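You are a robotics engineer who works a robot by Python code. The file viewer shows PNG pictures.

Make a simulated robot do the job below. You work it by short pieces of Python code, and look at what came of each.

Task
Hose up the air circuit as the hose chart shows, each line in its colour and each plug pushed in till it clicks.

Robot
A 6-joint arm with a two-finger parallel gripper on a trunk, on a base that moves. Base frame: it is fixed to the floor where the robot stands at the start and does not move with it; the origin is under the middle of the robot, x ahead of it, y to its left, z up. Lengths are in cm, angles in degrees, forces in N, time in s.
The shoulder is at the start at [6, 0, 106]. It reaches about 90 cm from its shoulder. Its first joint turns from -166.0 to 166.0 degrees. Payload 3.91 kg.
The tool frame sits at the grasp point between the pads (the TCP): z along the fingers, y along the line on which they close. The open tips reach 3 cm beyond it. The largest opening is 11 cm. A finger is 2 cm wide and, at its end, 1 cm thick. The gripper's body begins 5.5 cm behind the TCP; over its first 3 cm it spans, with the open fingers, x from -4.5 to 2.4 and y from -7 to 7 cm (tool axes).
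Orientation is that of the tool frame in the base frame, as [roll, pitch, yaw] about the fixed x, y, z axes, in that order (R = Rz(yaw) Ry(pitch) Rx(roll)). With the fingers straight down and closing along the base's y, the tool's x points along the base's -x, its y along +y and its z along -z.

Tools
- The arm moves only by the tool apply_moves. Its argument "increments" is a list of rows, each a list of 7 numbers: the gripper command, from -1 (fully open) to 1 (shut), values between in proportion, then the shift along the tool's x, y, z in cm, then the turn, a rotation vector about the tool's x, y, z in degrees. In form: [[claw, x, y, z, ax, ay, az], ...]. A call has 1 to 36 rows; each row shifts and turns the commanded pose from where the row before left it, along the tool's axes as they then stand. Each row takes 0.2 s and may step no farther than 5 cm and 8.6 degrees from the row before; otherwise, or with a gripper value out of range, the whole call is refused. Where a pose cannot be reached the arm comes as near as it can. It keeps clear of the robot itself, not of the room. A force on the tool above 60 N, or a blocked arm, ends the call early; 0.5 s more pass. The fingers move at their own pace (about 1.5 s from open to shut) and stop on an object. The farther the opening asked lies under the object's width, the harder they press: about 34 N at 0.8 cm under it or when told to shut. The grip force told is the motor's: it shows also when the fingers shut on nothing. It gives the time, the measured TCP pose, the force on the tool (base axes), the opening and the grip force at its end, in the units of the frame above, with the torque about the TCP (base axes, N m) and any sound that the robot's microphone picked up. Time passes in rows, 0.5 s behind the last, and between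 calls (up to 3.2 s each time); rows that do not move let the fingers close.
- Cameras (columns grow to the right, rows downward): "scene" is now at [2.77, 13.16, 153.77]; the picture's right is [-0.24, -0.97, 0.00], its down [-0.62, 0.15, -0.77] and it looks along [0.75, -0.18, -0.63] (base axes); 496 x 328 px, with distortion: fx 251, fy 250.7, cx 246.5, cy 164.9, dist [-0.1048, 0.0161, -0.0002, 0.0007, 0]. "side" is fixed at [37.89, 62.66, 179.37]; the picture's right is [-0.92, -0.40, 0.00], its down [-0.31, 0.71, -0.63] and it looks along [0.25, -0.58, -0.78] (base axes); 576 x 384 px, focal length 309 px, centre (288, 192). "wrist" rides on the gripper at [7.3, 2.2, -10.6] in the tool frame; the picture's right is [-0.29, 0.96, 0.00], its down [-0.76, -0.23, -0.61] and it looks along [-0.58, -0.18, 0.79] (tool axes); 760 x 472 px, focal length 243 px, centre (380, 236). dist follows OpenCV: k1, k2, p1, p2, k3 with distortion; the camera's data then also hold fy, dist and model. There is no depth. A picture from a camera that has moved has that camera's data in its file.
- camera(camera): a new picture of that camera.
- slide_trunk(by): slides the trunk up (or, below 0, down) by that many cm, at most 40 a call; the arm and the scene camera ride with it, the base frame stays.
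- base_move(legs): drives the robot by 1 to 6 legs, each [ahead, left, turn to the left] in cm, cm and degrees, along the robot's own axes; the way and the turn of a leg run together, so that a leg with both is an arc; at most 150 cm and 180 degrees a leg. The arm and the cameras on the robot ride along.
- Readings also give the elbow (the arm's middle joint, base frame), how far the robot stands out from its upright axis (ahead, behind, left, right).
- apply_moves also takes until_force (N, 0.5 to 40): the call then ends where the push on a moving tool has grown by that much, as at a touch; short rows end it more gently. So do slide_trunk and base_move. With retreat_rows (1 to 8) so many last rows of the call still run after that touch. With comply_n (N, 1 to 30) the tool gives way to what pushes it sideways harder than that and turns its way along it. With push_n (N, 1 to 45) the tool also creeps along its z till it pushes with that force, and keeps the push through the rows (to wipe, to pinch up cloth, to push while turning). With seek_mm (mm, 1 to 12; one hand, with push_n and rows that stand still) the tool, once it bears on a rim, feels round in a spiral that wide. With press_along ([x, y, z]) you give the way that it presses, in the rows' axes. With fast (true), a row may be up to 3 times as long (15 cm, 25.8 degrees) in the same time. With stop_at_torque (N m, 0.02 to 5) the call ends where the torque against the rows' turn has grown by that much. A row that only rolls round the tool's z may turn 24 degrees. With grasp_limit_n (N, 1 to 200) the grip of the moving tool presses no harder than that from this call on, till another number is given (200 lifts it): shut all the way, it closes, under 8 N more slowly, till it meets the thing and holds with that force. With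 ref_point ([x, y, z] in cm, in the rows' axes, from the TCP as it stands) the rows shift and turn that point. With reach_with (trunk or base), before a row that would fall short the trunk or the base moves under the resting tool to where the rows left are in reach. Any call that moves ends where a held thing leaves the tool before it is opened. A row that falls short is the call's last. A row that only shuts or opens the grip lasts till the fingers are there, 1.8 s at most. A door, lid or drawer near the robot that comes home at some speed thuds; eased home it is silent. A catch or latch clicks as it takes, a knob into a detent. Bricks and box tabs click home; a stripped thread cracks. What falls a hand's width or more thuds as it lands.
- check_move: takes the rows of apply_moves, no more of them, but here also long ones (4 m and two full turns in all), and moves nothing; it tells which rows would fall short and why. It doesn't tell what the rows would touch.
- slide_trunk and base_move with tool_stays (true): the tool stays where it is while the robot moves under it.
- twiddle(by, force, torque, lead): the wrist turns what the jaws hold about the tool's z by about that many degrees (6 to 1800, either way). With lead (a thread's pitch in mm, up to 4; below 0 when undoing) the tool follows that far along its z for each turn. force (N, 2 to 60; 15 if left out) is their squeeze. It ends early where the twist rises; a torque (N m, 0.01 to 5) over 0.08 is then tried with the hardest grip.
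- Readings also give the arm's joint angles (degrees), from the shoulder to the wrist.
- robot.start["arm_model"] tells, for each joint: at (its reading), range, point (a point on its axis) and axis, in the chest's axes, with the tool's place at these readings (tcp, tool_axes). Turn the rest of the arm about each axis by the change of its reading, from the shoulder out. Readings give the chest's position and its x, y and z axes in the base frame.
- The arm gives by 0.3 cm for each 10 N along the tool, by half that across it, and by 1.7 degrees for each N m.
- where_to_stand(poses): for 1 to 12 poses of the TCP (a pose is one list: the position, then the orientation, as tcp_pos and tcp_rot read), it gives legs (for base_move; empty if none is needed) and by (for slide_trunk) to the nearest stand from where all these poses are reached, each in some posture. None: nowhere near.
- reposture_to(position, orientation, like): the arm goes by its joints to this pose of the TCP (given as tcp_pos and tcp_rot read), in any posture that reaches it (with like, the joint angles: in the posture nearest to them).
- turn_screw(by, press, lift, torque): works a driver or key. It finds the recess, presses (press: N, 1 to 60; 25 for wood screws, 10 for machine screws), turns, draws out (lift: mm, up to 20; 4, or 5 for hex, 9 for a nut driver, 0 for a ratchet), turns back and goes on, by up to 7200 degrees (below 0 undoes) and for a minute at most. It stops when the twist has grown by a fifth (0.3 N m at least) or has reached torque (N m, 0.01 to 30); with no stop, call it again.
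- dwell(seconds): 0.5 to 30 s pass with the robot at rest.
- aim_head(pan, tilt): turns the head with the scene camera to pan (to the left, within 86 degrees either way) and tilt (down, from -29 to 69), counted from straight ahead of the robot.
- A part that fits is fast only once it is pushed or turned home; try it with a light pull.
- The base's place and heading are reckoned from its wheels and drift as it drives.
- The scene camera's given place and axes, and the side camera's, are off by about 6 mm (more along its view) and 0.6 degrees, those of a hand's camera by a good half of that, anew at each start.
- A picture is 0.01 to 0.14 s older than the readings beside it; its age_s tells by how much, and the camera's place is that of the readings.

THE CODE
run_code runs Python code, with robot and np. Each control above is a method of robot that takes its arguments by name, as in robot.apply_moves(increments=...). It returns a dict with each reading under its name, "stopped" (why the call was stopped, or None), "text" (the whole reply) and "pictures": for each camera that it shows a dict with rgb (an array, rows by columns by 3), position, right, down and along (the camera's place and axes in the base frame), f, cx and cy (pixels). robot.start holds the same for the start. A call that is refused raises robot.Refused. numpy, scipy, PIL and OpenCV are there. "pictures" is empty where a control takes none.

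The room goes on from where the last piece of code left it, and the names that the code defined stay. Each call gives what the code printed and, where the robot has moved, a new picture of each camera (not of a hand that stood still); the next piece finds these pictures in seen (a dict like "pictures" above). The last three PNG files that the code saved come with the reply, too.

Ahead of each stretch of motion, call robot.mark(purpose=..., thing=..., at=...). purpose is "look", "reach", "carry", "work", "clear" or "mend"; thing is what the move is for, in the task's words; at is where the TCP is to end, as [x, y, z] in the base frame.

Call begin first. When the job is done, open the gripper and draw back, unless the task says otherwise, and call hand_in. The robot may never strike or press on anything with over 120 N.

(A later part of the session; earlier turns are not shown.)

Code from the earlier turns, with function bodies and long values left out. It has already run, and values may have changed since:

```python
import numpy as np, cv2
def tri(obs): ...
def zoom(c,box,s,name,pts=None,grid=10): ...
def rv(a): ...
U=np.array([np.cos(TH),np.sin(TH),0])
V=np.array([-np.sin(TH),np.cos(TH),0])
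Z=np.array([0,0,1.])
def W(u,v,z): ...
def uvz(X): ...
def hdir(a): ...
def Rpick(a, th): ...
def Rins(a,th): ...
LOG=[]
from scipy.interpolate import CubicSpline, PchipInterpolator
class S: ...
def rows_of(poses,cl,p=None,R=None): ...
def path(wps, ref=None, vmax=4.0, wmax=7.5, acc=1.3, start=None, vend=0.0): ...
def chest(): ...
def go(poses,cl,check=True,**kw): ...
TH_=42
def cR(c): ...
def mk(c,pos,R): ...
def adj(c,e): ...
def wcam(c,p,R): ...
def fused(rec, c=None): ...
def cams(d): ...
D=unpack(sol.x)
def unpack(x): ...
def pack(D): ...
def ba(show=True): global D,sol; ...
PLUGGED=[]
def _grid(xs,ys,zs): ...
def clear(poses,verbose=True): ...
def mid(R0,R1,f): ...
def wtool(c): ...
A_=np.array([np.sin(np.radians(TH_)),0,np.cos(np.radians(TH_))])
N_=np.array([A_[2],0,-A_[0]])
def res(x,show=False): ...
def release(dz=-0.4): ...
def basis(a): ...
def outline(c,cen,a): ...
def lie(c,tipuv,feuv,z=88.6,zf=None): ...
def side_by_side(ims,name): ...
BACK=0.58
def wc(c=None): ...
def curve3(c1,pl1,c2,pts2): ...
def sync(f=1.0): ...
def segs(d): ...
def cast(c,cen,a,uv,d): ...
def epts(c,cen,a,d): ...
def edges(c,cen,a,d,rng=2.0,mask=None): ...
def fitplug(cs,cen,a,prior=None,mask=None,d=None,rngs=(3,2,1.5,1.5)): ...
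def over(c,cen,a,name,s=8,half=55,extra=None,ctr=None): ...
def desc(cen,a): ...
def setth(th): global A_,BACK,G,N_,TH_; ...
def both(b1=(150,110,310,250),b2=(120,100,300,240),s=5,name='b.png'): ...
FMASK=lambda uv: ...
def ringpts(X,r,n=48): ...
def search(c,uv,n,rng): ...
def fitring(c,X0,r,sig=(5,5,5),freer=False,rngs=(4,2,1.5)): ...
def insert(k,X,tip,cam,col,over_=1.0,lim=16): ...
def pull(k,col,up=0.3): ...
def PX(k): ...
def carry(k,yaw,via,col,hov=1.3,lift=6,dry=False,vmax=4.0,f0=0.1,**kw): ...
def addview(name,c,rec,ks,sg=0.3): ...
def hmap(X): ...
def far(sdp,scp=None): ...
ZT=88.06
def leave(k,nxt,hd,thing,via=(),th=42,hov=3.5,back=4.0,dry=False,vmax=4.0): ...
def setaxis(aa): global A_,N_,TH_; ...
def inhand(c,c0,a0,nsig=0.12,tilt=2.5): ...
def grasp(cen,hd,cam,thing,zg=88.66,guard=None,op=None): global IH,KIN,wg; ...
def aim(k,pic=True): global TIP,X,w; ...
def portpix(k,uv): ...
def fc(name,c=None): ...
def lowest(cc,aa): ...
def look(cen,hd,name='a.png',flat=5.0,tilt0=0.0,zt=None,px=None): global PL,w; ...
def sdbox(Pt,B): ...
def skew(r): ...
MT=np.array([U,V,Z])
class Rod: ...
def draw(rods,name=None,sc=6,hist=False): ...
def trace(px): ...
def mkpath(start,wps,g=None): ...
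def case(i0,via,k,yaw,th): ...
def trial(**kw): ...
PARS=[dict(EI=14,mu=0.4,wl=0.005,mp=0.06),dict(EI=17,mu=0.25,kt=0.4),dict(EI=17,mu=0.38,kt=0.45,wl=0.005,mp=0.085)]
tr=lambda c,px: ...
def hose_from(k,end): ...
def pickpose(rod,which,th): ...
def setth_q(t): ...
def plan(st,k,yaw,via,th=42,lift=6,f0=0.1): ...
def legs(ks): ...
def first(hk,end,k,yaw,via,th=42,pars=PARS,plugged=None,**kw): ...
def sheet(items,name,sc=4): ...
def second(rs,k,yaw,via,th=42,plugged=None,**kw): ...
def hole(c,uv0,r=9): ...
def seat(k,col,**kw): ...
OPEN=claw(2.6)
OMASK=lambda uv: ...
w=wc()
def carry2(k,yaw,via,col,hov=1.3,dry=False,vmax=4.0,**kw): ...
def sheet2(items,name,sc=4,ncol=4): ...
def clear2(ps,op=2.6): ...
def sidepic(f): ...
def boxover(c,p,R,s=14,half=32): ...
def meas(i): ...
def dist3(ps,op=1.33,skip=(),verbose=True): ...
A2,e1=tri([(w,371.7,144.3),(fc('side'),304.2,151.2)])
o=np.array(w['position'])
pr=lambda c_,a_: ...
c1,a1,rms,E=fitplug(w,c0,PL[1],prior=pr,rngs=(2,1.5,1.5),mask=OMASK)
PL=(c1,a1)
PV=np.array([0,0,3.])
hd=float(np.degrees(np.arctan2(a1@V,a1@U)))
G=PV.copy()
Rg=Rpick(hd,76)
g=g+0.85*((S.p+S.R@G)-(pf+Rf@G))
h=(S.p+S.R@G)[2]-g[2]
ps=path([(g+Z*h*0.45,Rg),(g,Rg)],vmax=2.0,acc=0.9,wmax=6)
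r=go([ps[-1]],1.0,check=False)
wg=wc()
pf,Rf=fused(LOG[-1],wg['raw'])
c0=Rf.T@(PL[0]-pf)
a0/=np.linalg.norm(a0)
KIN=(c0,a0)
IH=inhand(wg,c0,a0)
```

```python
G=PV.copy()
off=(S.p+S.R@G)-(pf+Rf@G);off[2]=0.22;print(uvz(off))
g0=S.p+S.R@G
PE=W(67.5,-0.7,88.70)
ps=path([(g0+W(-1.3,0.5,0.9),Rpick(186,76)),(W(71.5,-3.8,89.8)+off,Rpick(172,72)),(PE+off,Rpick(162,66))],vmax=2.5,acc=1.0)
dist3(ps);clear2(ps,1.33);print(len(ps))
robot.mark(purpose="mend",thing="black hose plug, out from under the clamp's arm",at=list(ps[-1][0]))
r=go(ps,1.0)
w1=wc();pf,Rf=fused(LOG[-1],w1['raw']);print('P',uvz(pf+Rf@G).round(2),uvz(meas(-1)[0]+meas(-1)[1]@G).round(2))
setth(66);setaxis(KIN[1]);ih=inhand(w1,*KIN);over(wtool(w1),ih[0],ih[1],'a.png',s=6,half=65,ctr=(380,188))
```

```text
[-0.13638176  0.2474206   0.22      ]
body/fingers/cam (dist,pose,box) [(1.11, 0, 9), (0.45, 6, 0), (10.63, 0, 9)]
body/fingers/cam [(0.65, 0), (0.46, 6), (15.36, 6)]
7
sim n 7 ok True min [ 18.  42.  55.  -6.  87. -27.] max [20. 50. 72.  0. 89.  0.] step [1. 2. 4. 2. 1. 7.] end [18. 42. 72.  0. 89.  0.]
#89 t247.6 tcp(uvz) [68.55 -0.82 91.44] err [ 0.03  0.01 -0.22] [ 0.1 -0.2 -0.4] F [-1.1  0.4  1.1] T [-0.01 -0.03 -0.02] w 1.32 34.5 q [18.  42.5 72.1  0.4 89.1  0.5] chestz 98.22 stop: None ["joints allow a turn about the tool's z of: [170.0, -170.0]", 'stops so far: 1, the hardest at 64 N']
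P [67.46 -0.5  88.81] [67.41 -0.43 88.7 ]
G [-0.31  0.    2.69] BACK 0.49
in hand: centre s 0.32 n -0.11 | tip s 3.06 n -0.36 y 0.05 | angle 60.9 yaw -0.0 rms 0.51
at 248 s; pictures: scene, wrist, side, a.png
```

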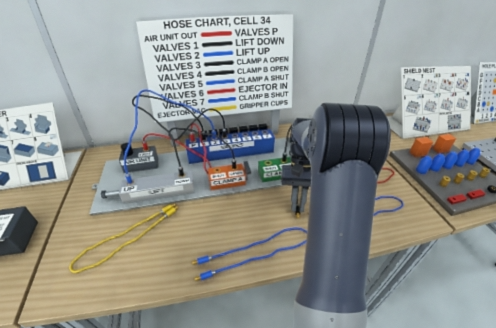

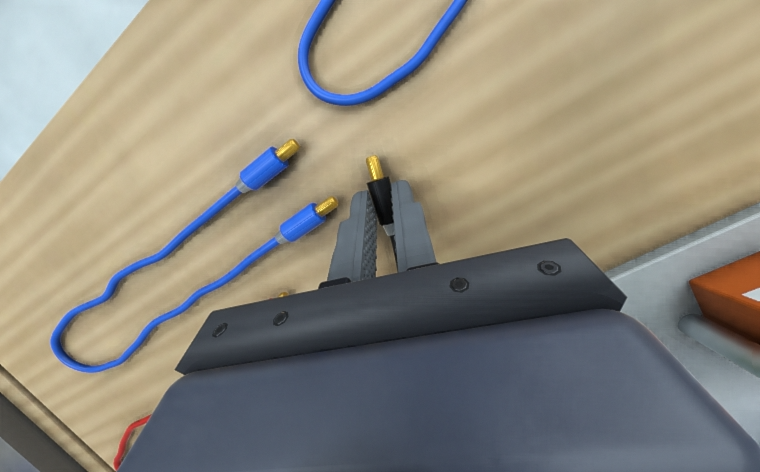

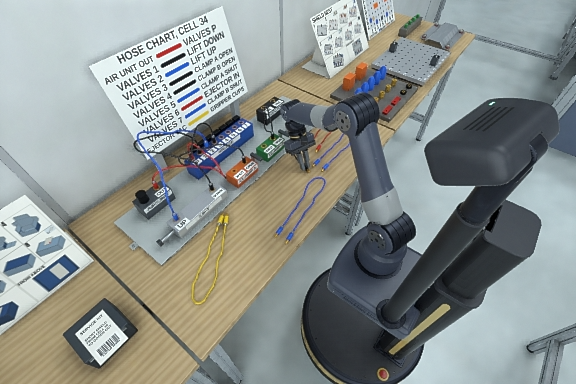

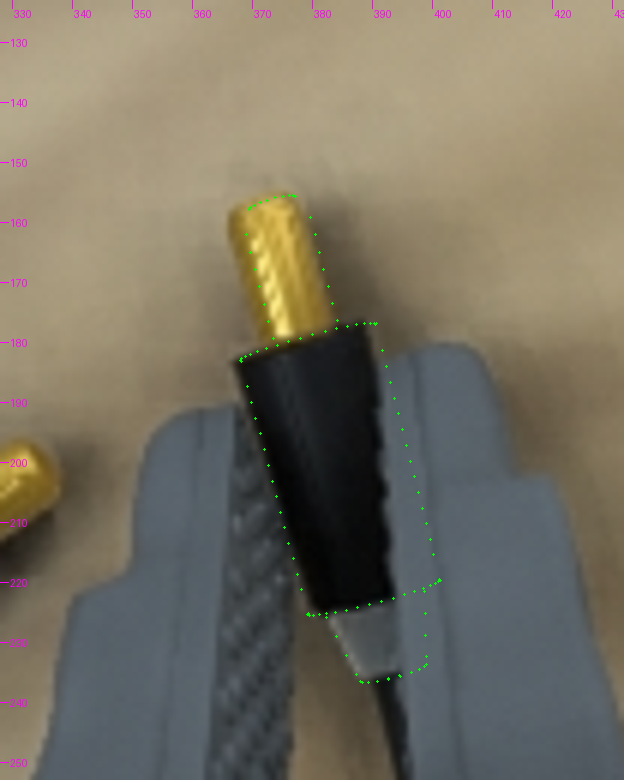

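```python
G=PV.copy();g0=S.p+S.R@G
ps=[(S.p,S.R)]*2+[(g0+Z*dz-Rpick(162,phi)@G,Rpick(162,phi)) for phi,dz in((64,0),(60.5,0),(57,0),(54,0.01),(52,0.03))]
clear2(ps,1.33)
robot.mark(purpose="mend",thing="black hose plug, swivel in the grip",at=list(ps[-1][0]))
r=go(ps,1.0,grasp_limit_n=3)
w2=wc();pf,Rf=fused(LOG[-1],w2['raw']);print('P',uvz(pf+Rf@G).round(2),uvz(meas(-1)[0]+meas(-1)[1]@G).round(2))
side_by_side([zoom(w1,(345,140,415,250),8,None),zoom(w2,(345,140,415,250),8,None)],'a.png')
```

```text
body/fingers/cam [(4.01, 6), (0.28, 6), (15.36, 0)]
sim n 7 ok True min [18. 42. 61.  0. 89.  0.] max [ 18.  52.  72.   0. 105.   0.] step [0. 2. 3. 0. 4. 0.] end [ 18.  52.  61.   0. 105.   0.]
#90 t249.4 tcp(uvz) [69.21 -1.08 91.29] err [ 0.09 -0.06 -0.02] [ 0.1 -0.  -0.5] F [-0.   0.1  3.3] T [-0.   -0.02  0.02] w 1.43 4.3 q [ 18.1  51.8  60.8   0.5 105.3   0.5] chestz 98.23 stop: None ["joints allow a turn about the tool's z of: [170.0, -170.0]", 'stops so far: 1, the hardest at 64 N']
P [67.44 -0.55 88.96] [67.46 -0.49 88.93]
at 249 s; pictures: scene, wrist, side, a.png
```

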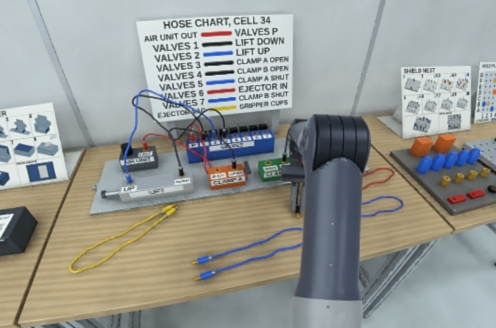

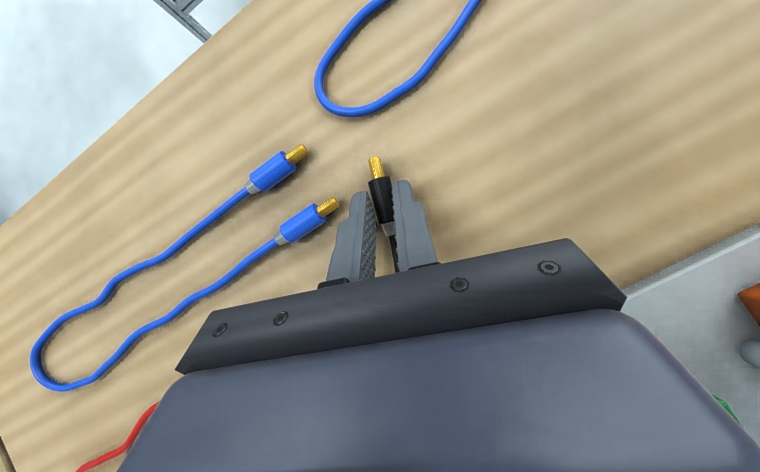

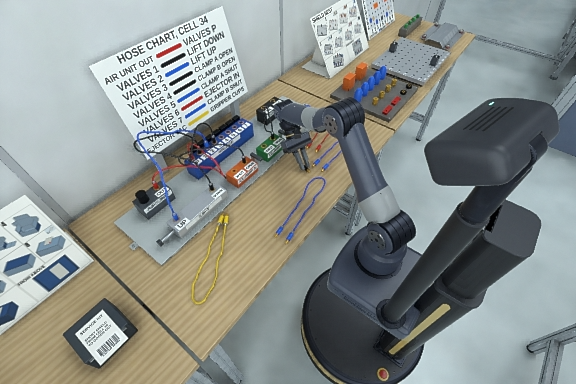

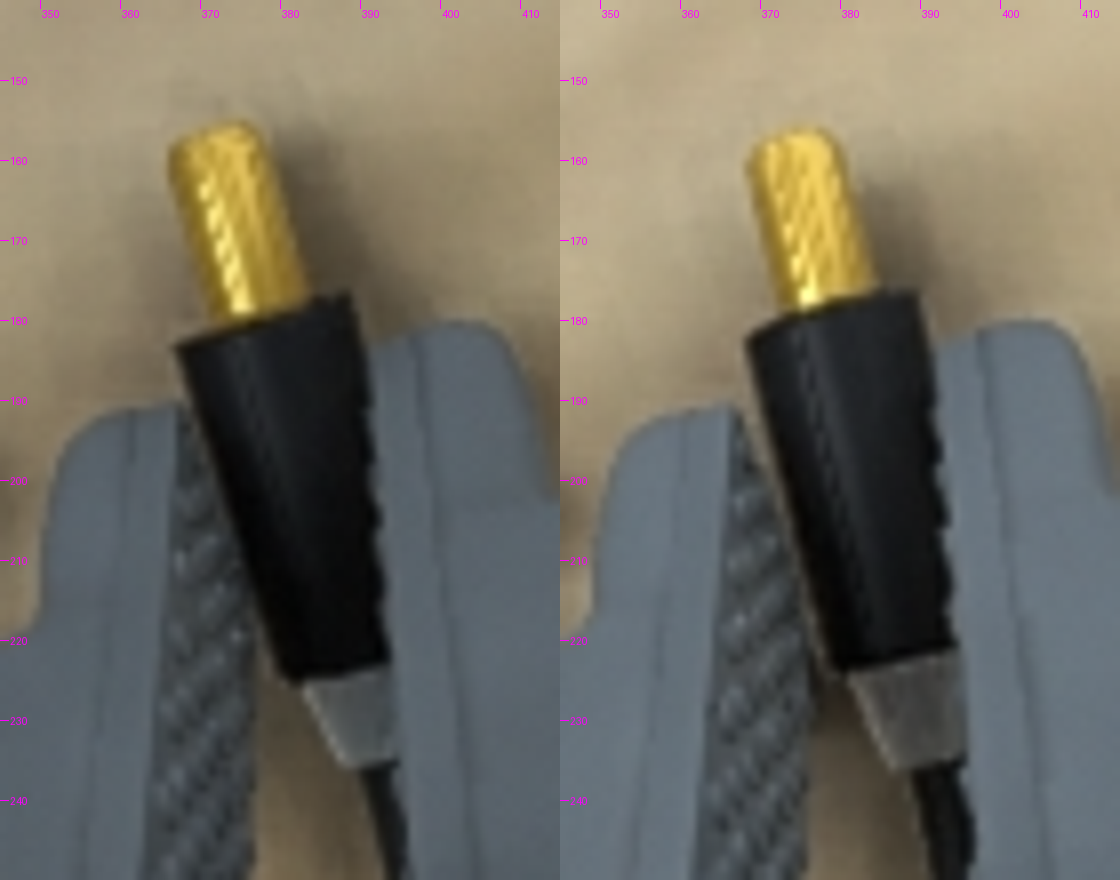

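```python
ps=[(S.p-Z*d_,S.R) for d_ in(0.12,0.24,0.33,0.33)]
robot.mark(purpose="mend",thing="black hose plug, lay flat in the grip",at=list(ps[-1][0]))
r=go(ps,1.0,check=False)
w3=wc();pf,Rf=fused(LOG[-1],w3['raw']);print('P',uvz(pf+Rf@G).round(2),uvz(meas(-1)[0]+meas(-1)[1]@G).round(2))
side_by_side([zoom(w2,(345,140,415,250),8,None),zoom(w3,(345,140,415,250),8,None)],'a.png')
```

```text
#91 t250.3 tcp(uvz) [69.13 -1.22 90.93] err [ 0.01 -0.19 -0.05] [ 0.1 -0.  -0.5] F [ 0.2 -0.7  5.7] T [0.   0.03 0.01] w 1.44 4.3 q [ 18.1  52.1  60.8   0.6 105.1   0.5] chestz 98.23 stop: None ["joints allow a turn about the tool's z of: [170.0, -170.0]", 'stops so far: 1, the hardest at 64 N']
P [67.48 -0.57 88.65] [67.38 -0.62 88.57]
at 250 s; pictures: scene, wrist, side, a.png
```

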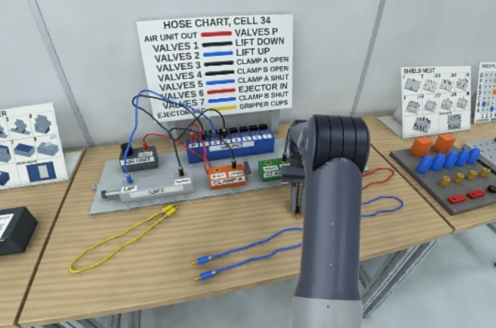

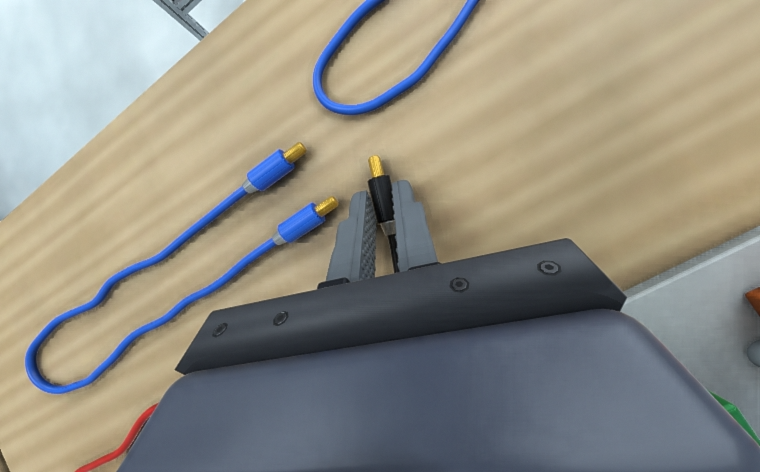

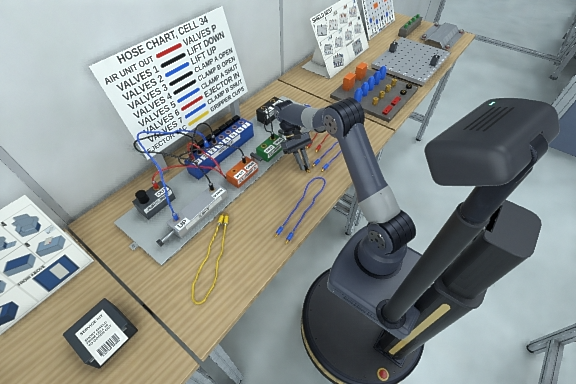

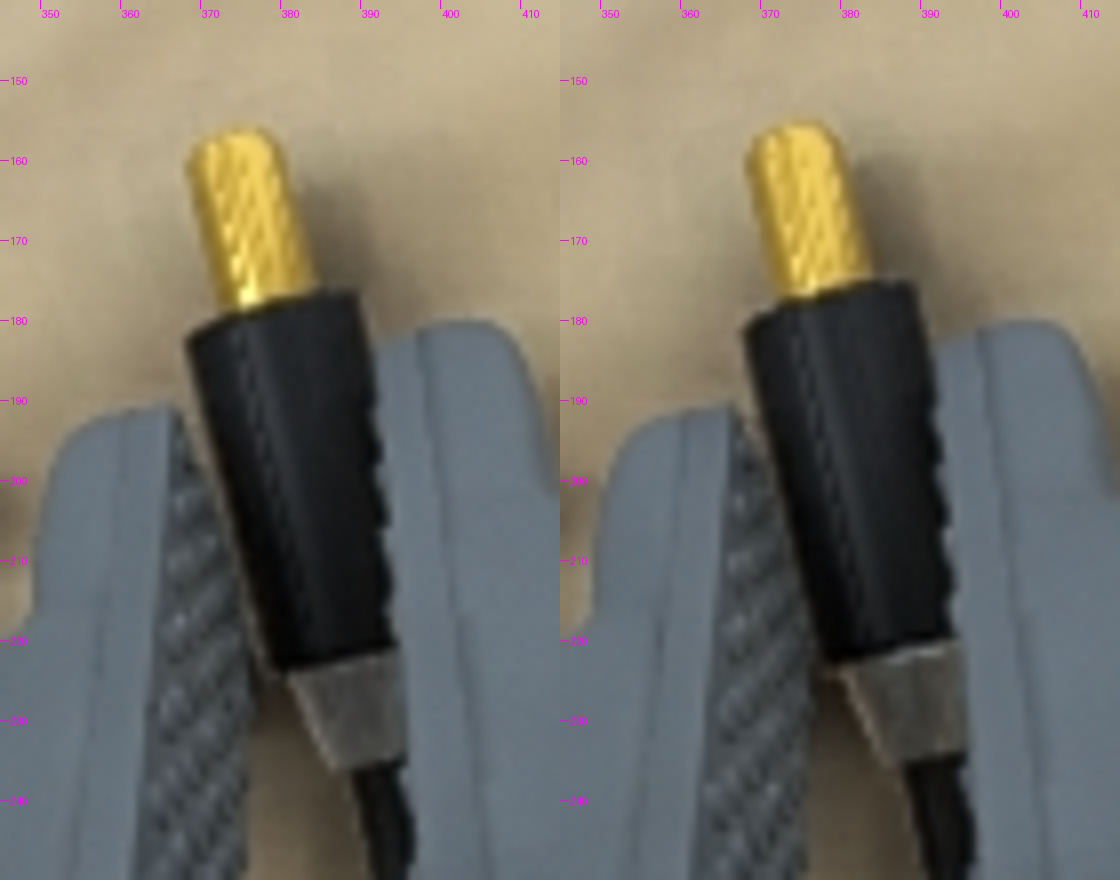

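```python
robot.mark(purpose="reach",thing="black hose (VALVES 4 line), second plug",at=list(S.p))
r=go([(S.p,S.R)],1.0,check=False,grasp_limit_n=200)
wg=wc();pf,Rf=fused(LOG[-1],wg['raw'])
setth(52)
c0=pf+Rf@PV-0.1*hdir(162);c0[2]=88.78
c0=Rf.T@(c0-pf);a0=Rf.T@hdir(162);a0[1]=0;a0/=np.linalg.norm(a0);setaxis(a0);KIN=(c0,a0)
print('by kinematics: s %.2f n %.2f angle %.1f'%((c0-G)@A_,(c0-G)@N_,TH_))
IH=inhand(wg,c0,a0);ih2=inhand(wg,c0,a0,nsig=1,tilt=20);ih3=inhand(w3,c0,a0,nsig=1,tilt=20)
side_by_side([over(wtool(wg),IH[0],IH[1],None,s=6,half=65,ctr=(380,188)),over(wtool(wg),ih2[0],ih2[1],None,s=6,half=65,ctr=(380,188))],'a.png')
both((220,80,390,240),(220,110,420,270))
```

```text
#92 t250.8 tcp(uvz) [69.13 -1.24 90.93] err [ 0.01 -0.21 -0.05] [ 0.1  0.1 -0.5] F [-1.  -1.2  8.2] T [-0.03  0.09  0.  ] w 1.35 34.0 q [ 18.1  52.2  60.6   0.4 105.3   0.6] chestz 98.23 stop: None ['mean force: [-0.51, -0.73, 7.11]', "joints allow a turn about the tool's z of: [170.0, -170.0]", 'stops so far: 1, the hardest at 64 N']
G [-0.54  0.    2.64] BACK 0.61
by kinematics: s 0.55 n 0.24 angle 51.9
in hand: centre s 0.61 n 0.16 | tip s 3.37 n 0.09 y 0.11 | angle 50.4 yaw 1.6 rms 0.40
in hand: centre s 0.61 n 0.16 | tip s 3.37 n 0.07 y 0.11 | angle 50.2 yaw 1.5 rms 0.39
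in hand: centre s 0.61 n 0.15 | tip s 3.37 n 0.07 y 0.11 | angle 50.1 yaw 1.5 rms 0.39
at 251 s; pictures: scene, wrist, side, a.png, b.png
```

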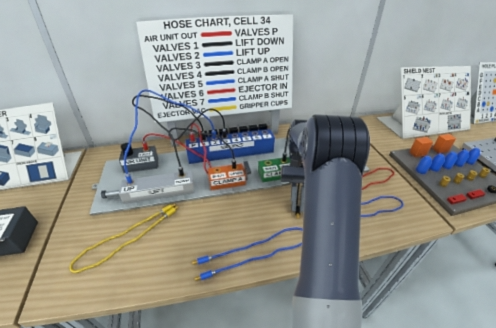

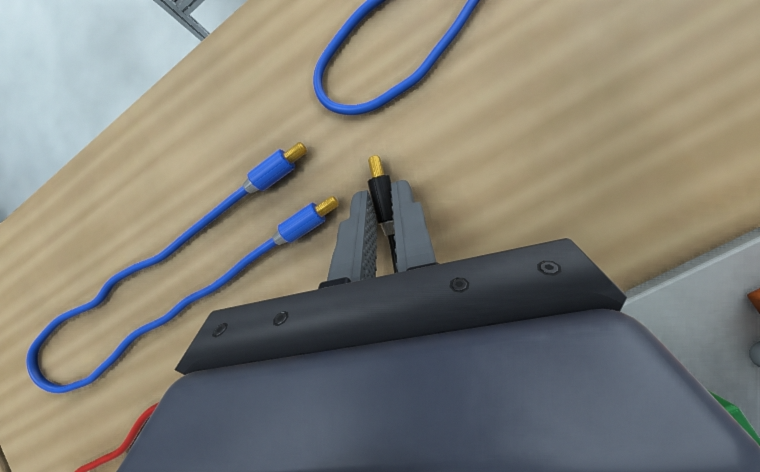

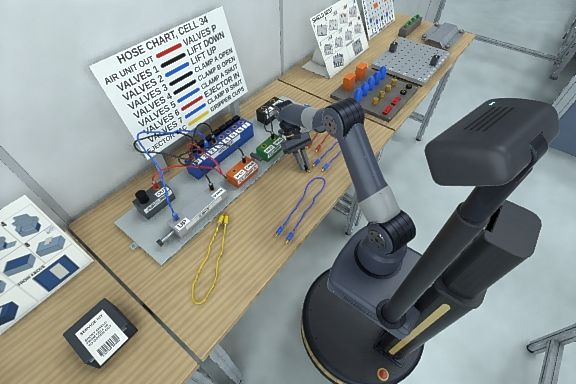

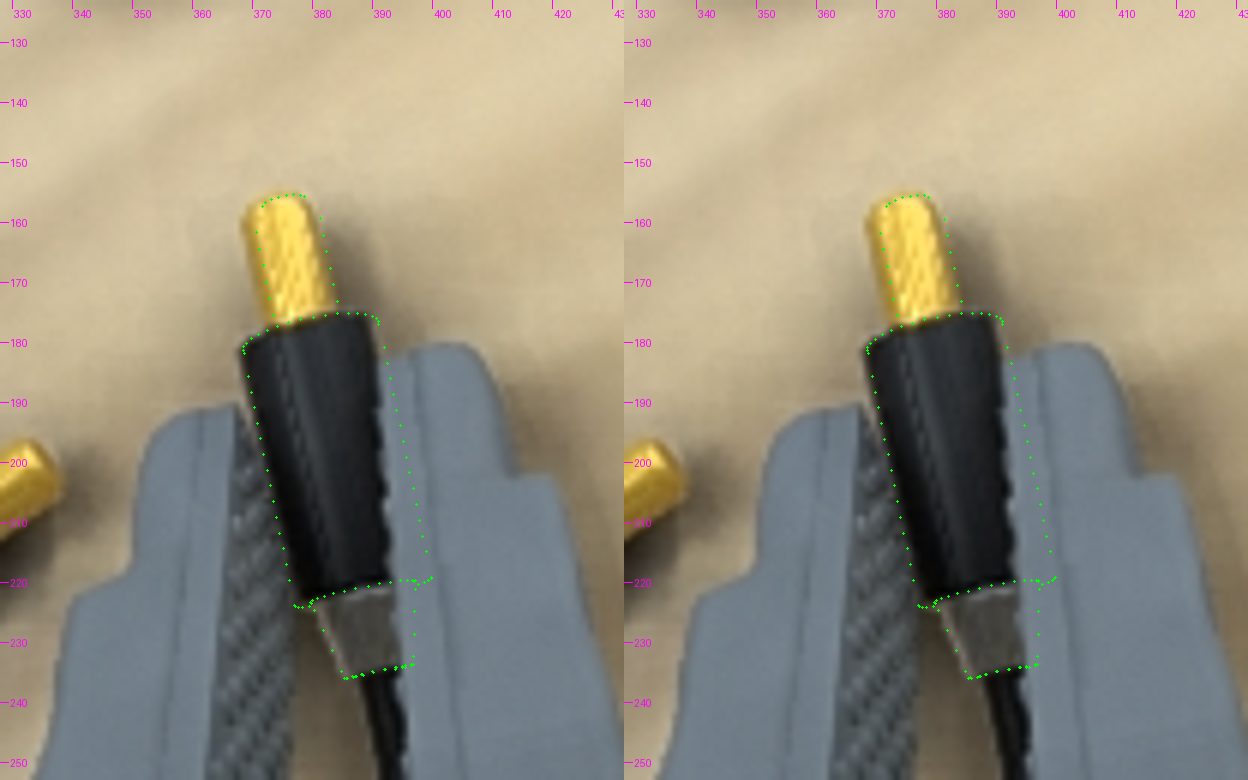

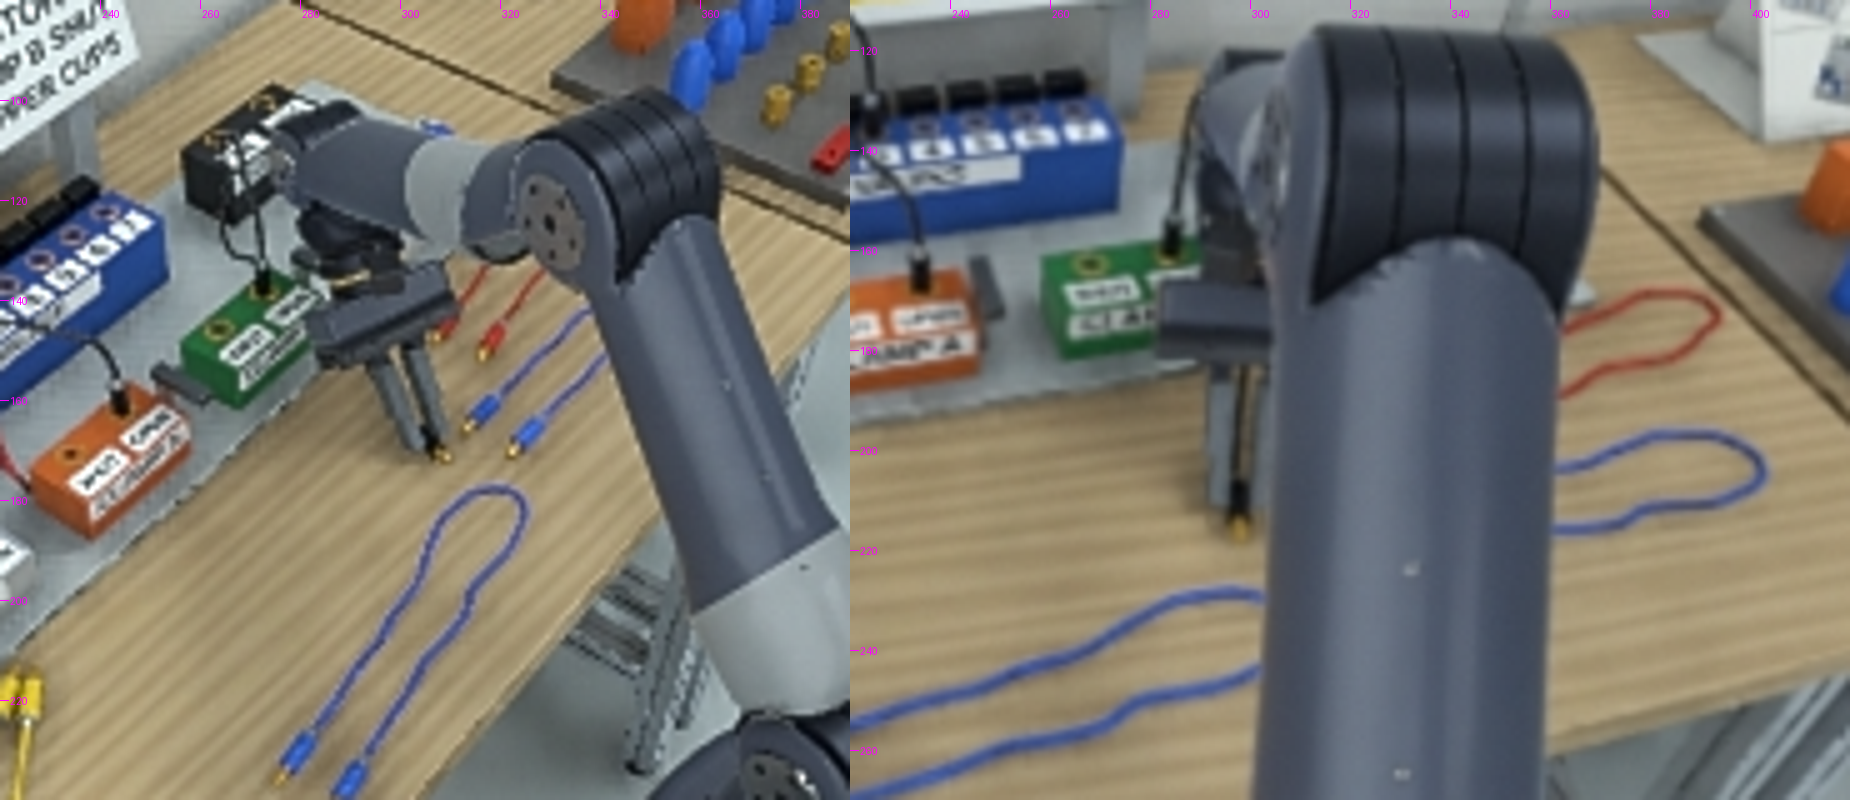

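```python
Ri=Rins(22,TH_);R0=S.R.copy();Rm=Rpick(185,56)
ps=path([(W(67.5,-2.5,91.8),mid(R0,Rm,0.3)),(W(68.5,-11,95),Rm),(W(70.5,-13,102),mid(Rm,Ri,0.25)),(W(73,-10,108),mid(Rm,Ri,0.5))],vmax=3.5)
dist3(ps);clear2(ps,1.33);print(len(ps))
robot.mark(purpose="carry",thing="black hose plug to VALVES 4",at=list(ps[-1][0]))
r=go(ps,1.0)
both((220,70,390,230),(220,90,420,250))
```

```text
body/fingers/cam (dist,pose,box) [(1.77, 0, 9), (0.7, 0, 0), (12.28, 0, 9)]
body/fingers/cam [(5.28, 0), (0.71, 0), (15.86, 0)]
12
sim n 12 ok True min [ 18.  29.  51. -16.  90. -43.] max [ 30.  52.  61.   9. 109.   1.] step [2. 4. 4. 5. 4. 8.] end [ 30.  29.  57.   9.  90. -43.]
#93 t253.6 tcp(uvz) [ 72.15 -10.64 110.33] err [ 0.04 -0.27 -0.19] [ 0.3  0.1 -0.4] F [ 0.9  0.2 -0.1] T [0.   0.04 0.01] w 1.35 33.7 q [ 30.6  29.2  57.4   8.8  89.4 -42.8] chestz 98.22 stop: None ["joints allow a turn about the tool's z of: [210.0, -130.0]", 'stops so far: 1, the hardest at 64 N']
at 254 s; pictures: scene, wrist, side, b.png
```

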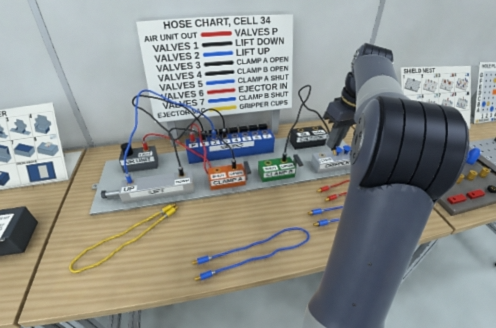

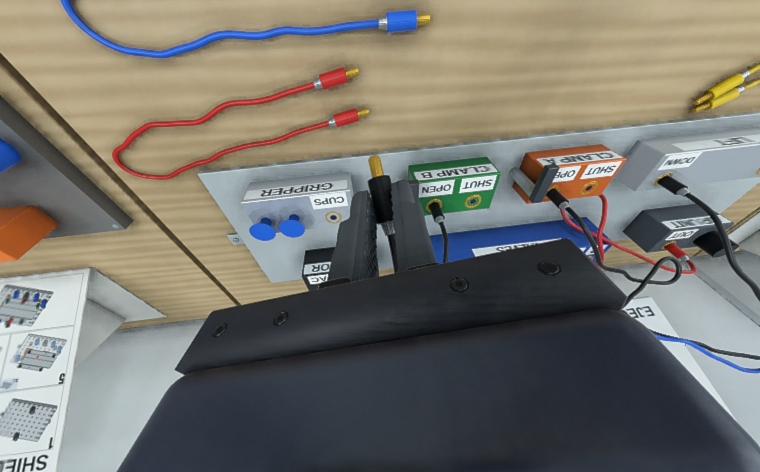

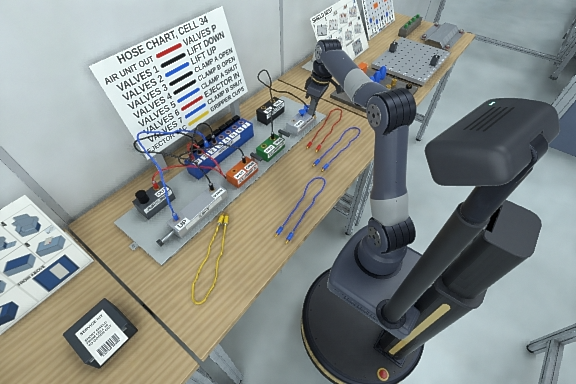

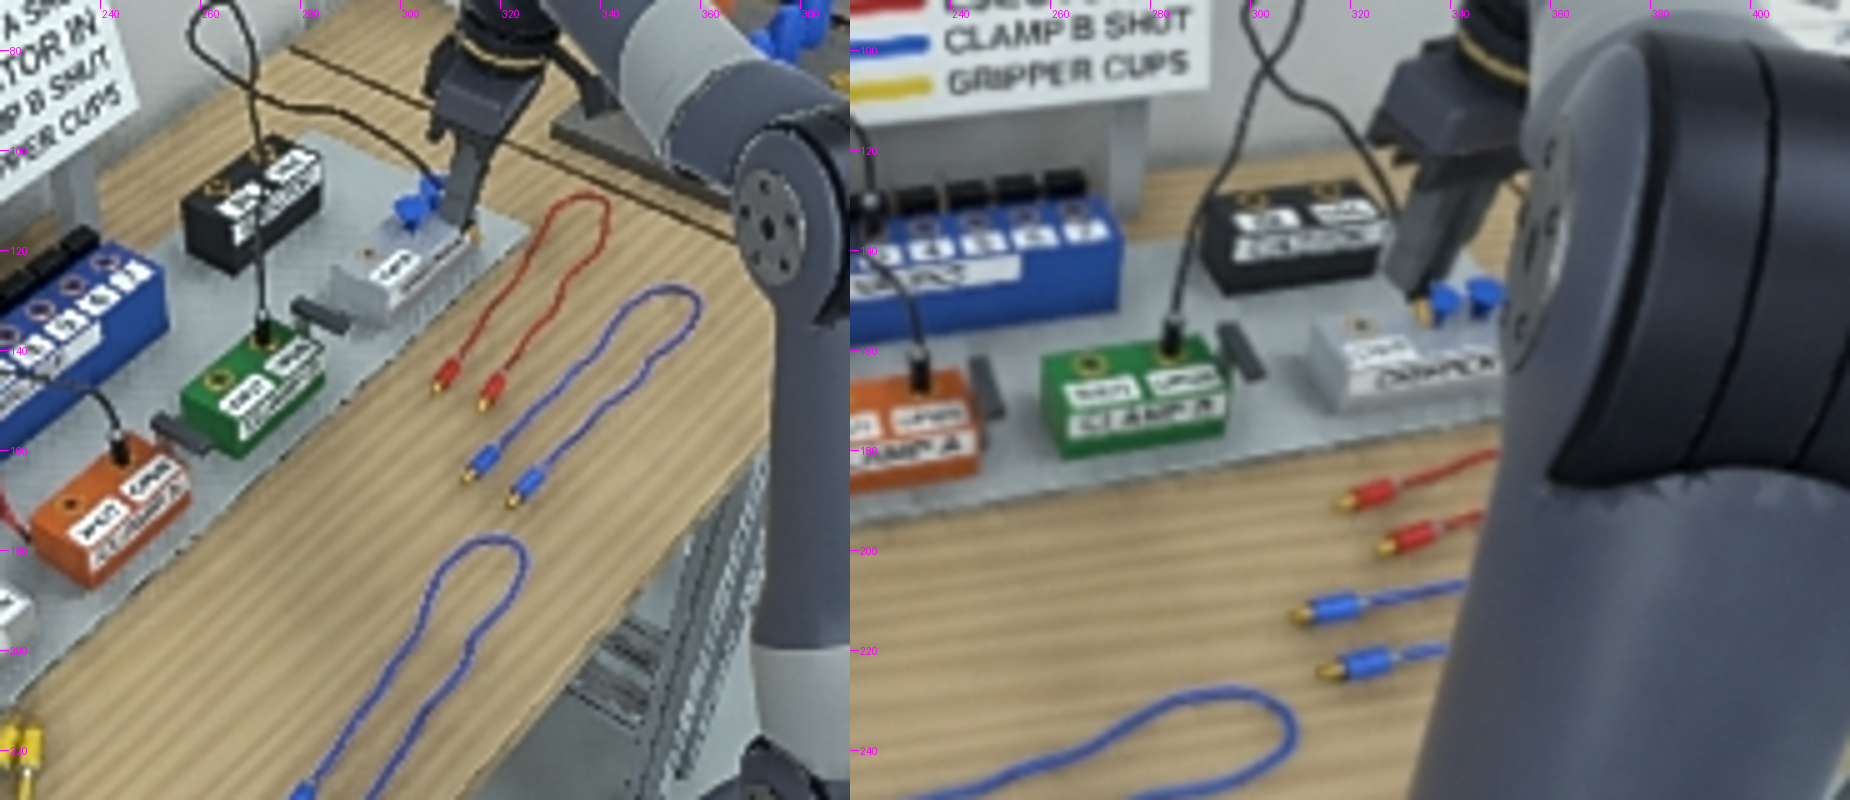

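```python
SAVE=(TH_,G.copy(),A_.copy(),N_.copy(),BACK)
def restore():
    global TH_,G,A_,N_,BACK
    TH_,G,A_,N_,BACK=SAVE[0],SAVE[1].copy(),SAVE[2].copy(),SAVE[3].copy(),SAVE[4]
def shape(r,pts):
    # lays the rod along pts (from the first plug's ferrule end on), without twist
    pts=np.array(pts,float);d=np.r_[0,np.cumsum(np.linalg.norm(np.diff(pts,axis=0),axis=1))]
    cs=CubicSpline(d,pts);dd=np.linspace(0,d[-1],500);Pp=cs(dd);a=np.r_[0,np.cumsum(np.linalg.norm(np.diff(Pp,axis=0),axis=1))]
    Nn=cs(np.interp(np.linspace(0,a[-1],r.n-1),a,dd));t=np.diff(Nn,axis=0);t/=np.linalg.norm(t,axis=1)[:,None];t=np.vstack([t,t[-1]])
    for i in range(1,r.n):
        t0=r.R[i-1][:,0];ax=np.cross(t0,t[i-1]);s_=np.linalg.norm(ax)
        r.R[i]=rv(ax/(s_+1e-12)*np.arctan2(s_,t0@t[i-1]))@r.R[i-1]
    return a[-1]
def plugged_rod(hk,end,k,yaw,th,par):
    r=Rod(hose_from(hk,end),**par);r.extra=legs([q for q in PLUGGED if q!=k]);p,R=pickpose(r,0,th);Ri=Rins(yaw,th)
    r.R[0]=MT@Ri@R.T@MT.T@r.R[0];r.p0=uvz(PX(k))-[0,0,1.4];return r
RS=[]
for par in PARS:
    r=plugged_rod('k3','b','BO',-30,42,par)
    L=shape(r,[(85.43,-2.23,97.2),(86.5,-2.4,101),(92,-3,104),(99,-4,102),(104,-4,96),(102,-4.5,90.5),(96,-5,89.1),(84,-7,89.1),(78.5,-7.4,89.3)])
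    for _ in range(60): r.step()
    print(round(L,1),round(r.len,1),r.free());r.hist=[r.nodes()];RS.append(r)
restore()
sheet2([RS],'a.png',sc=6)
```

```text
56.2 55.1 [  77.5   -7.    88.9 -176.6    3.4]
56.2 55.1 [ 77.6  -7.3  89.  174.4   7.9]
56.2 55.1 [ 77.5  -7.1  88.9 175.2   3.4]
at 254 s; pictures: a.png
```

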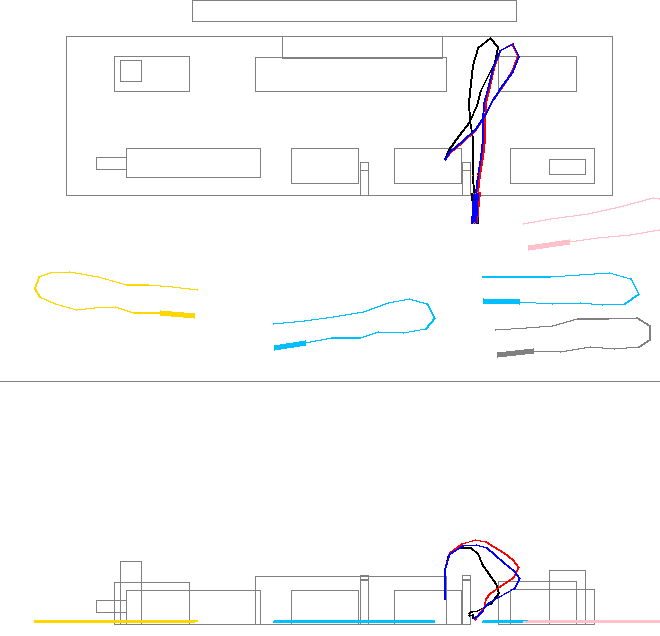

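```python
restore()
w4=wc();ih=inhand(w4,*KIN);over(wtool(w4),ih[0],ih[1],'a.png',s=6,half=65,ctr=(380,188))
IH=ih
for yaw in(18,22,26):
    Ri=Rins(yaw,TH_);print(yaw,end=' ');dist3([(PX('V4')+Z*2.0-Ri@G,Ri)],2.4)
ps=carry2('V4',22,[(W(79,2,111),.6),(W(92,8.5,108.5),1)],'black',dry=True);dist3(ps)
print(robot.check_move(increments=rows_of(ps,1.0))['text'])
```

```text
in hand: centre s 0.63 n 0.22 | tip s 3.39 n 0.37 y 0.08 | angle 55.0 yaw 0.9 rms 0.44
18 body/fingers/cam (dist,pose,box) [(5.24, 0, 12), (0.55, 0, 12), (2.65, 0, 7)]
22 body/fingers/cam (dist,pose,box) [(5.01, 0, 12), (0.44, 0, 13), (2.89, 0, 7)]
26 body/fingers/cam (dist,pose,box) [(4.83, 0, 12), (0.32, 0, 13), (3.23, 0, 7)]
clear [('body', 11.3, 13), ('cam', 7.1, 13), ('fing', 3.2, 13)]
sim n 14 ok True min [  8.  18.  55.   9.  36. -57.] max [ 31.  48.  75.  42.  89. -43.] step [3. 5. 5. 5. 8. 4.] end [  8.  48.  55.  41.  36. -54.]
body/fingers/cam (dist,pose,box) [(7.51, 13, 12), (1.49, 13, 25), (5.52, 13, 7)]
every row is in reach
at 254 s; pictures: scene, wrist, side, a.png
```

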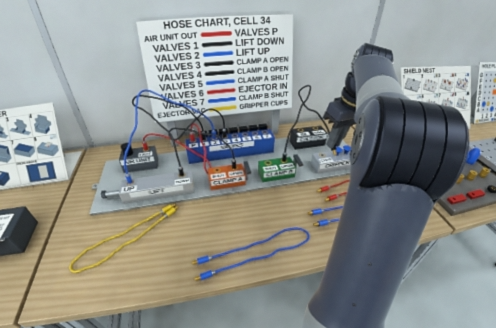

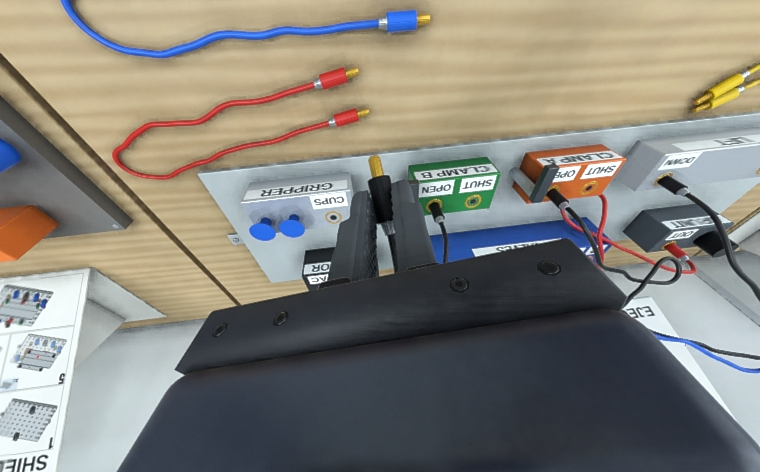

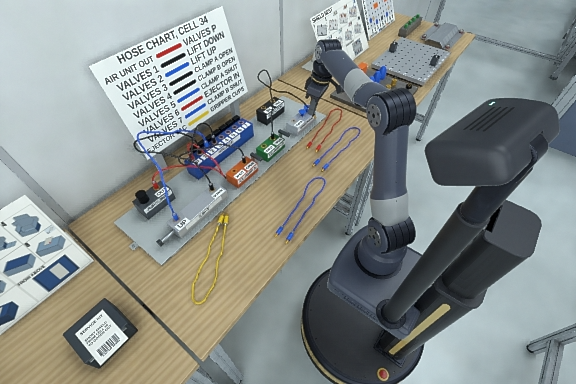

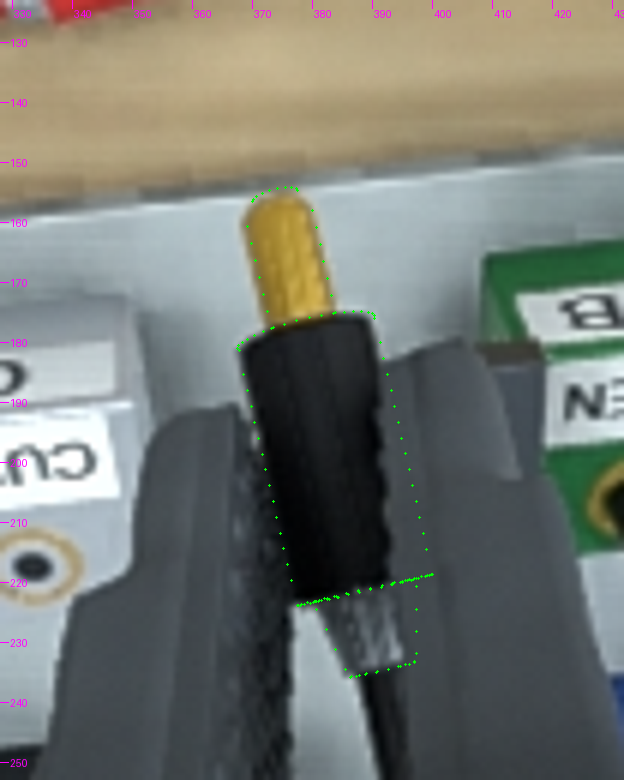

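```python
setth(52);setaxis(KIN[1])
c0=G+0.61*A_+0.22*N_;KIN=(c0,A_.copy());IH=(c0,A_.copy(),c0+2.76*A_)
r=carry2('V4',20,[(W(79,2,111),.6),(W(92,8.5,108.5),1)],'black')
both((170,60,340,200),(170,70,370,220))
```

```text
G [-0.54  0.    2.64] BACK 0.61
clear [('body', 11.3, 12), ('cam', 5.6, 12), ('fing', 3.2, 12)]
sim n 13 ok True min [  7.  18.  56.   9.  34. -55.] max [ 31.  47.  76.  40.  89. -43.] step [3. 5. 5. 5. 9. 4.] end [  7.  47.  56.  39.  34. -52.]
sim n 13 ok True min [  7.  18.  56.   9.  34. -55.] max [ 31.  47.  76.  40.  89. -43.] step [3. 5. 5. 5. 9. 4.] end [  7.  47.  56.  39.  34. -52.]
#94 t256.8 tcp(uvz) [ 98.59  10.56 101.64] err [ 0.14 -0.32 -0.22] [ 0.4 -0.3 -0.5] F [ 0.  -0.6 -0.9] T [0.02 0.03 0.01] w 1.35 34.3 q [  7.5  47.3  56.4  40.2  34.  -52. ] chestz 98.23 stop: None ["joints allow a turn about the tool's z of: [220.0, -120.0]", 'stops so far: 1, the hardest at 64 N']
in hand: centre s 0.62 n 0.20 | tip s 3.38 n 0.28 y 0.10 | angle 53.7 yaw 1.2 rms 0.32
port [100.51  11.82  95.99] vs map [-0.    0.19  0.  ] r 1.162 n 48 tip [100.71  11.4   97.17] G [100.94  11.41 100.54]
at 260 s; pictures: scene, wrist, side, a.png, b.png
```

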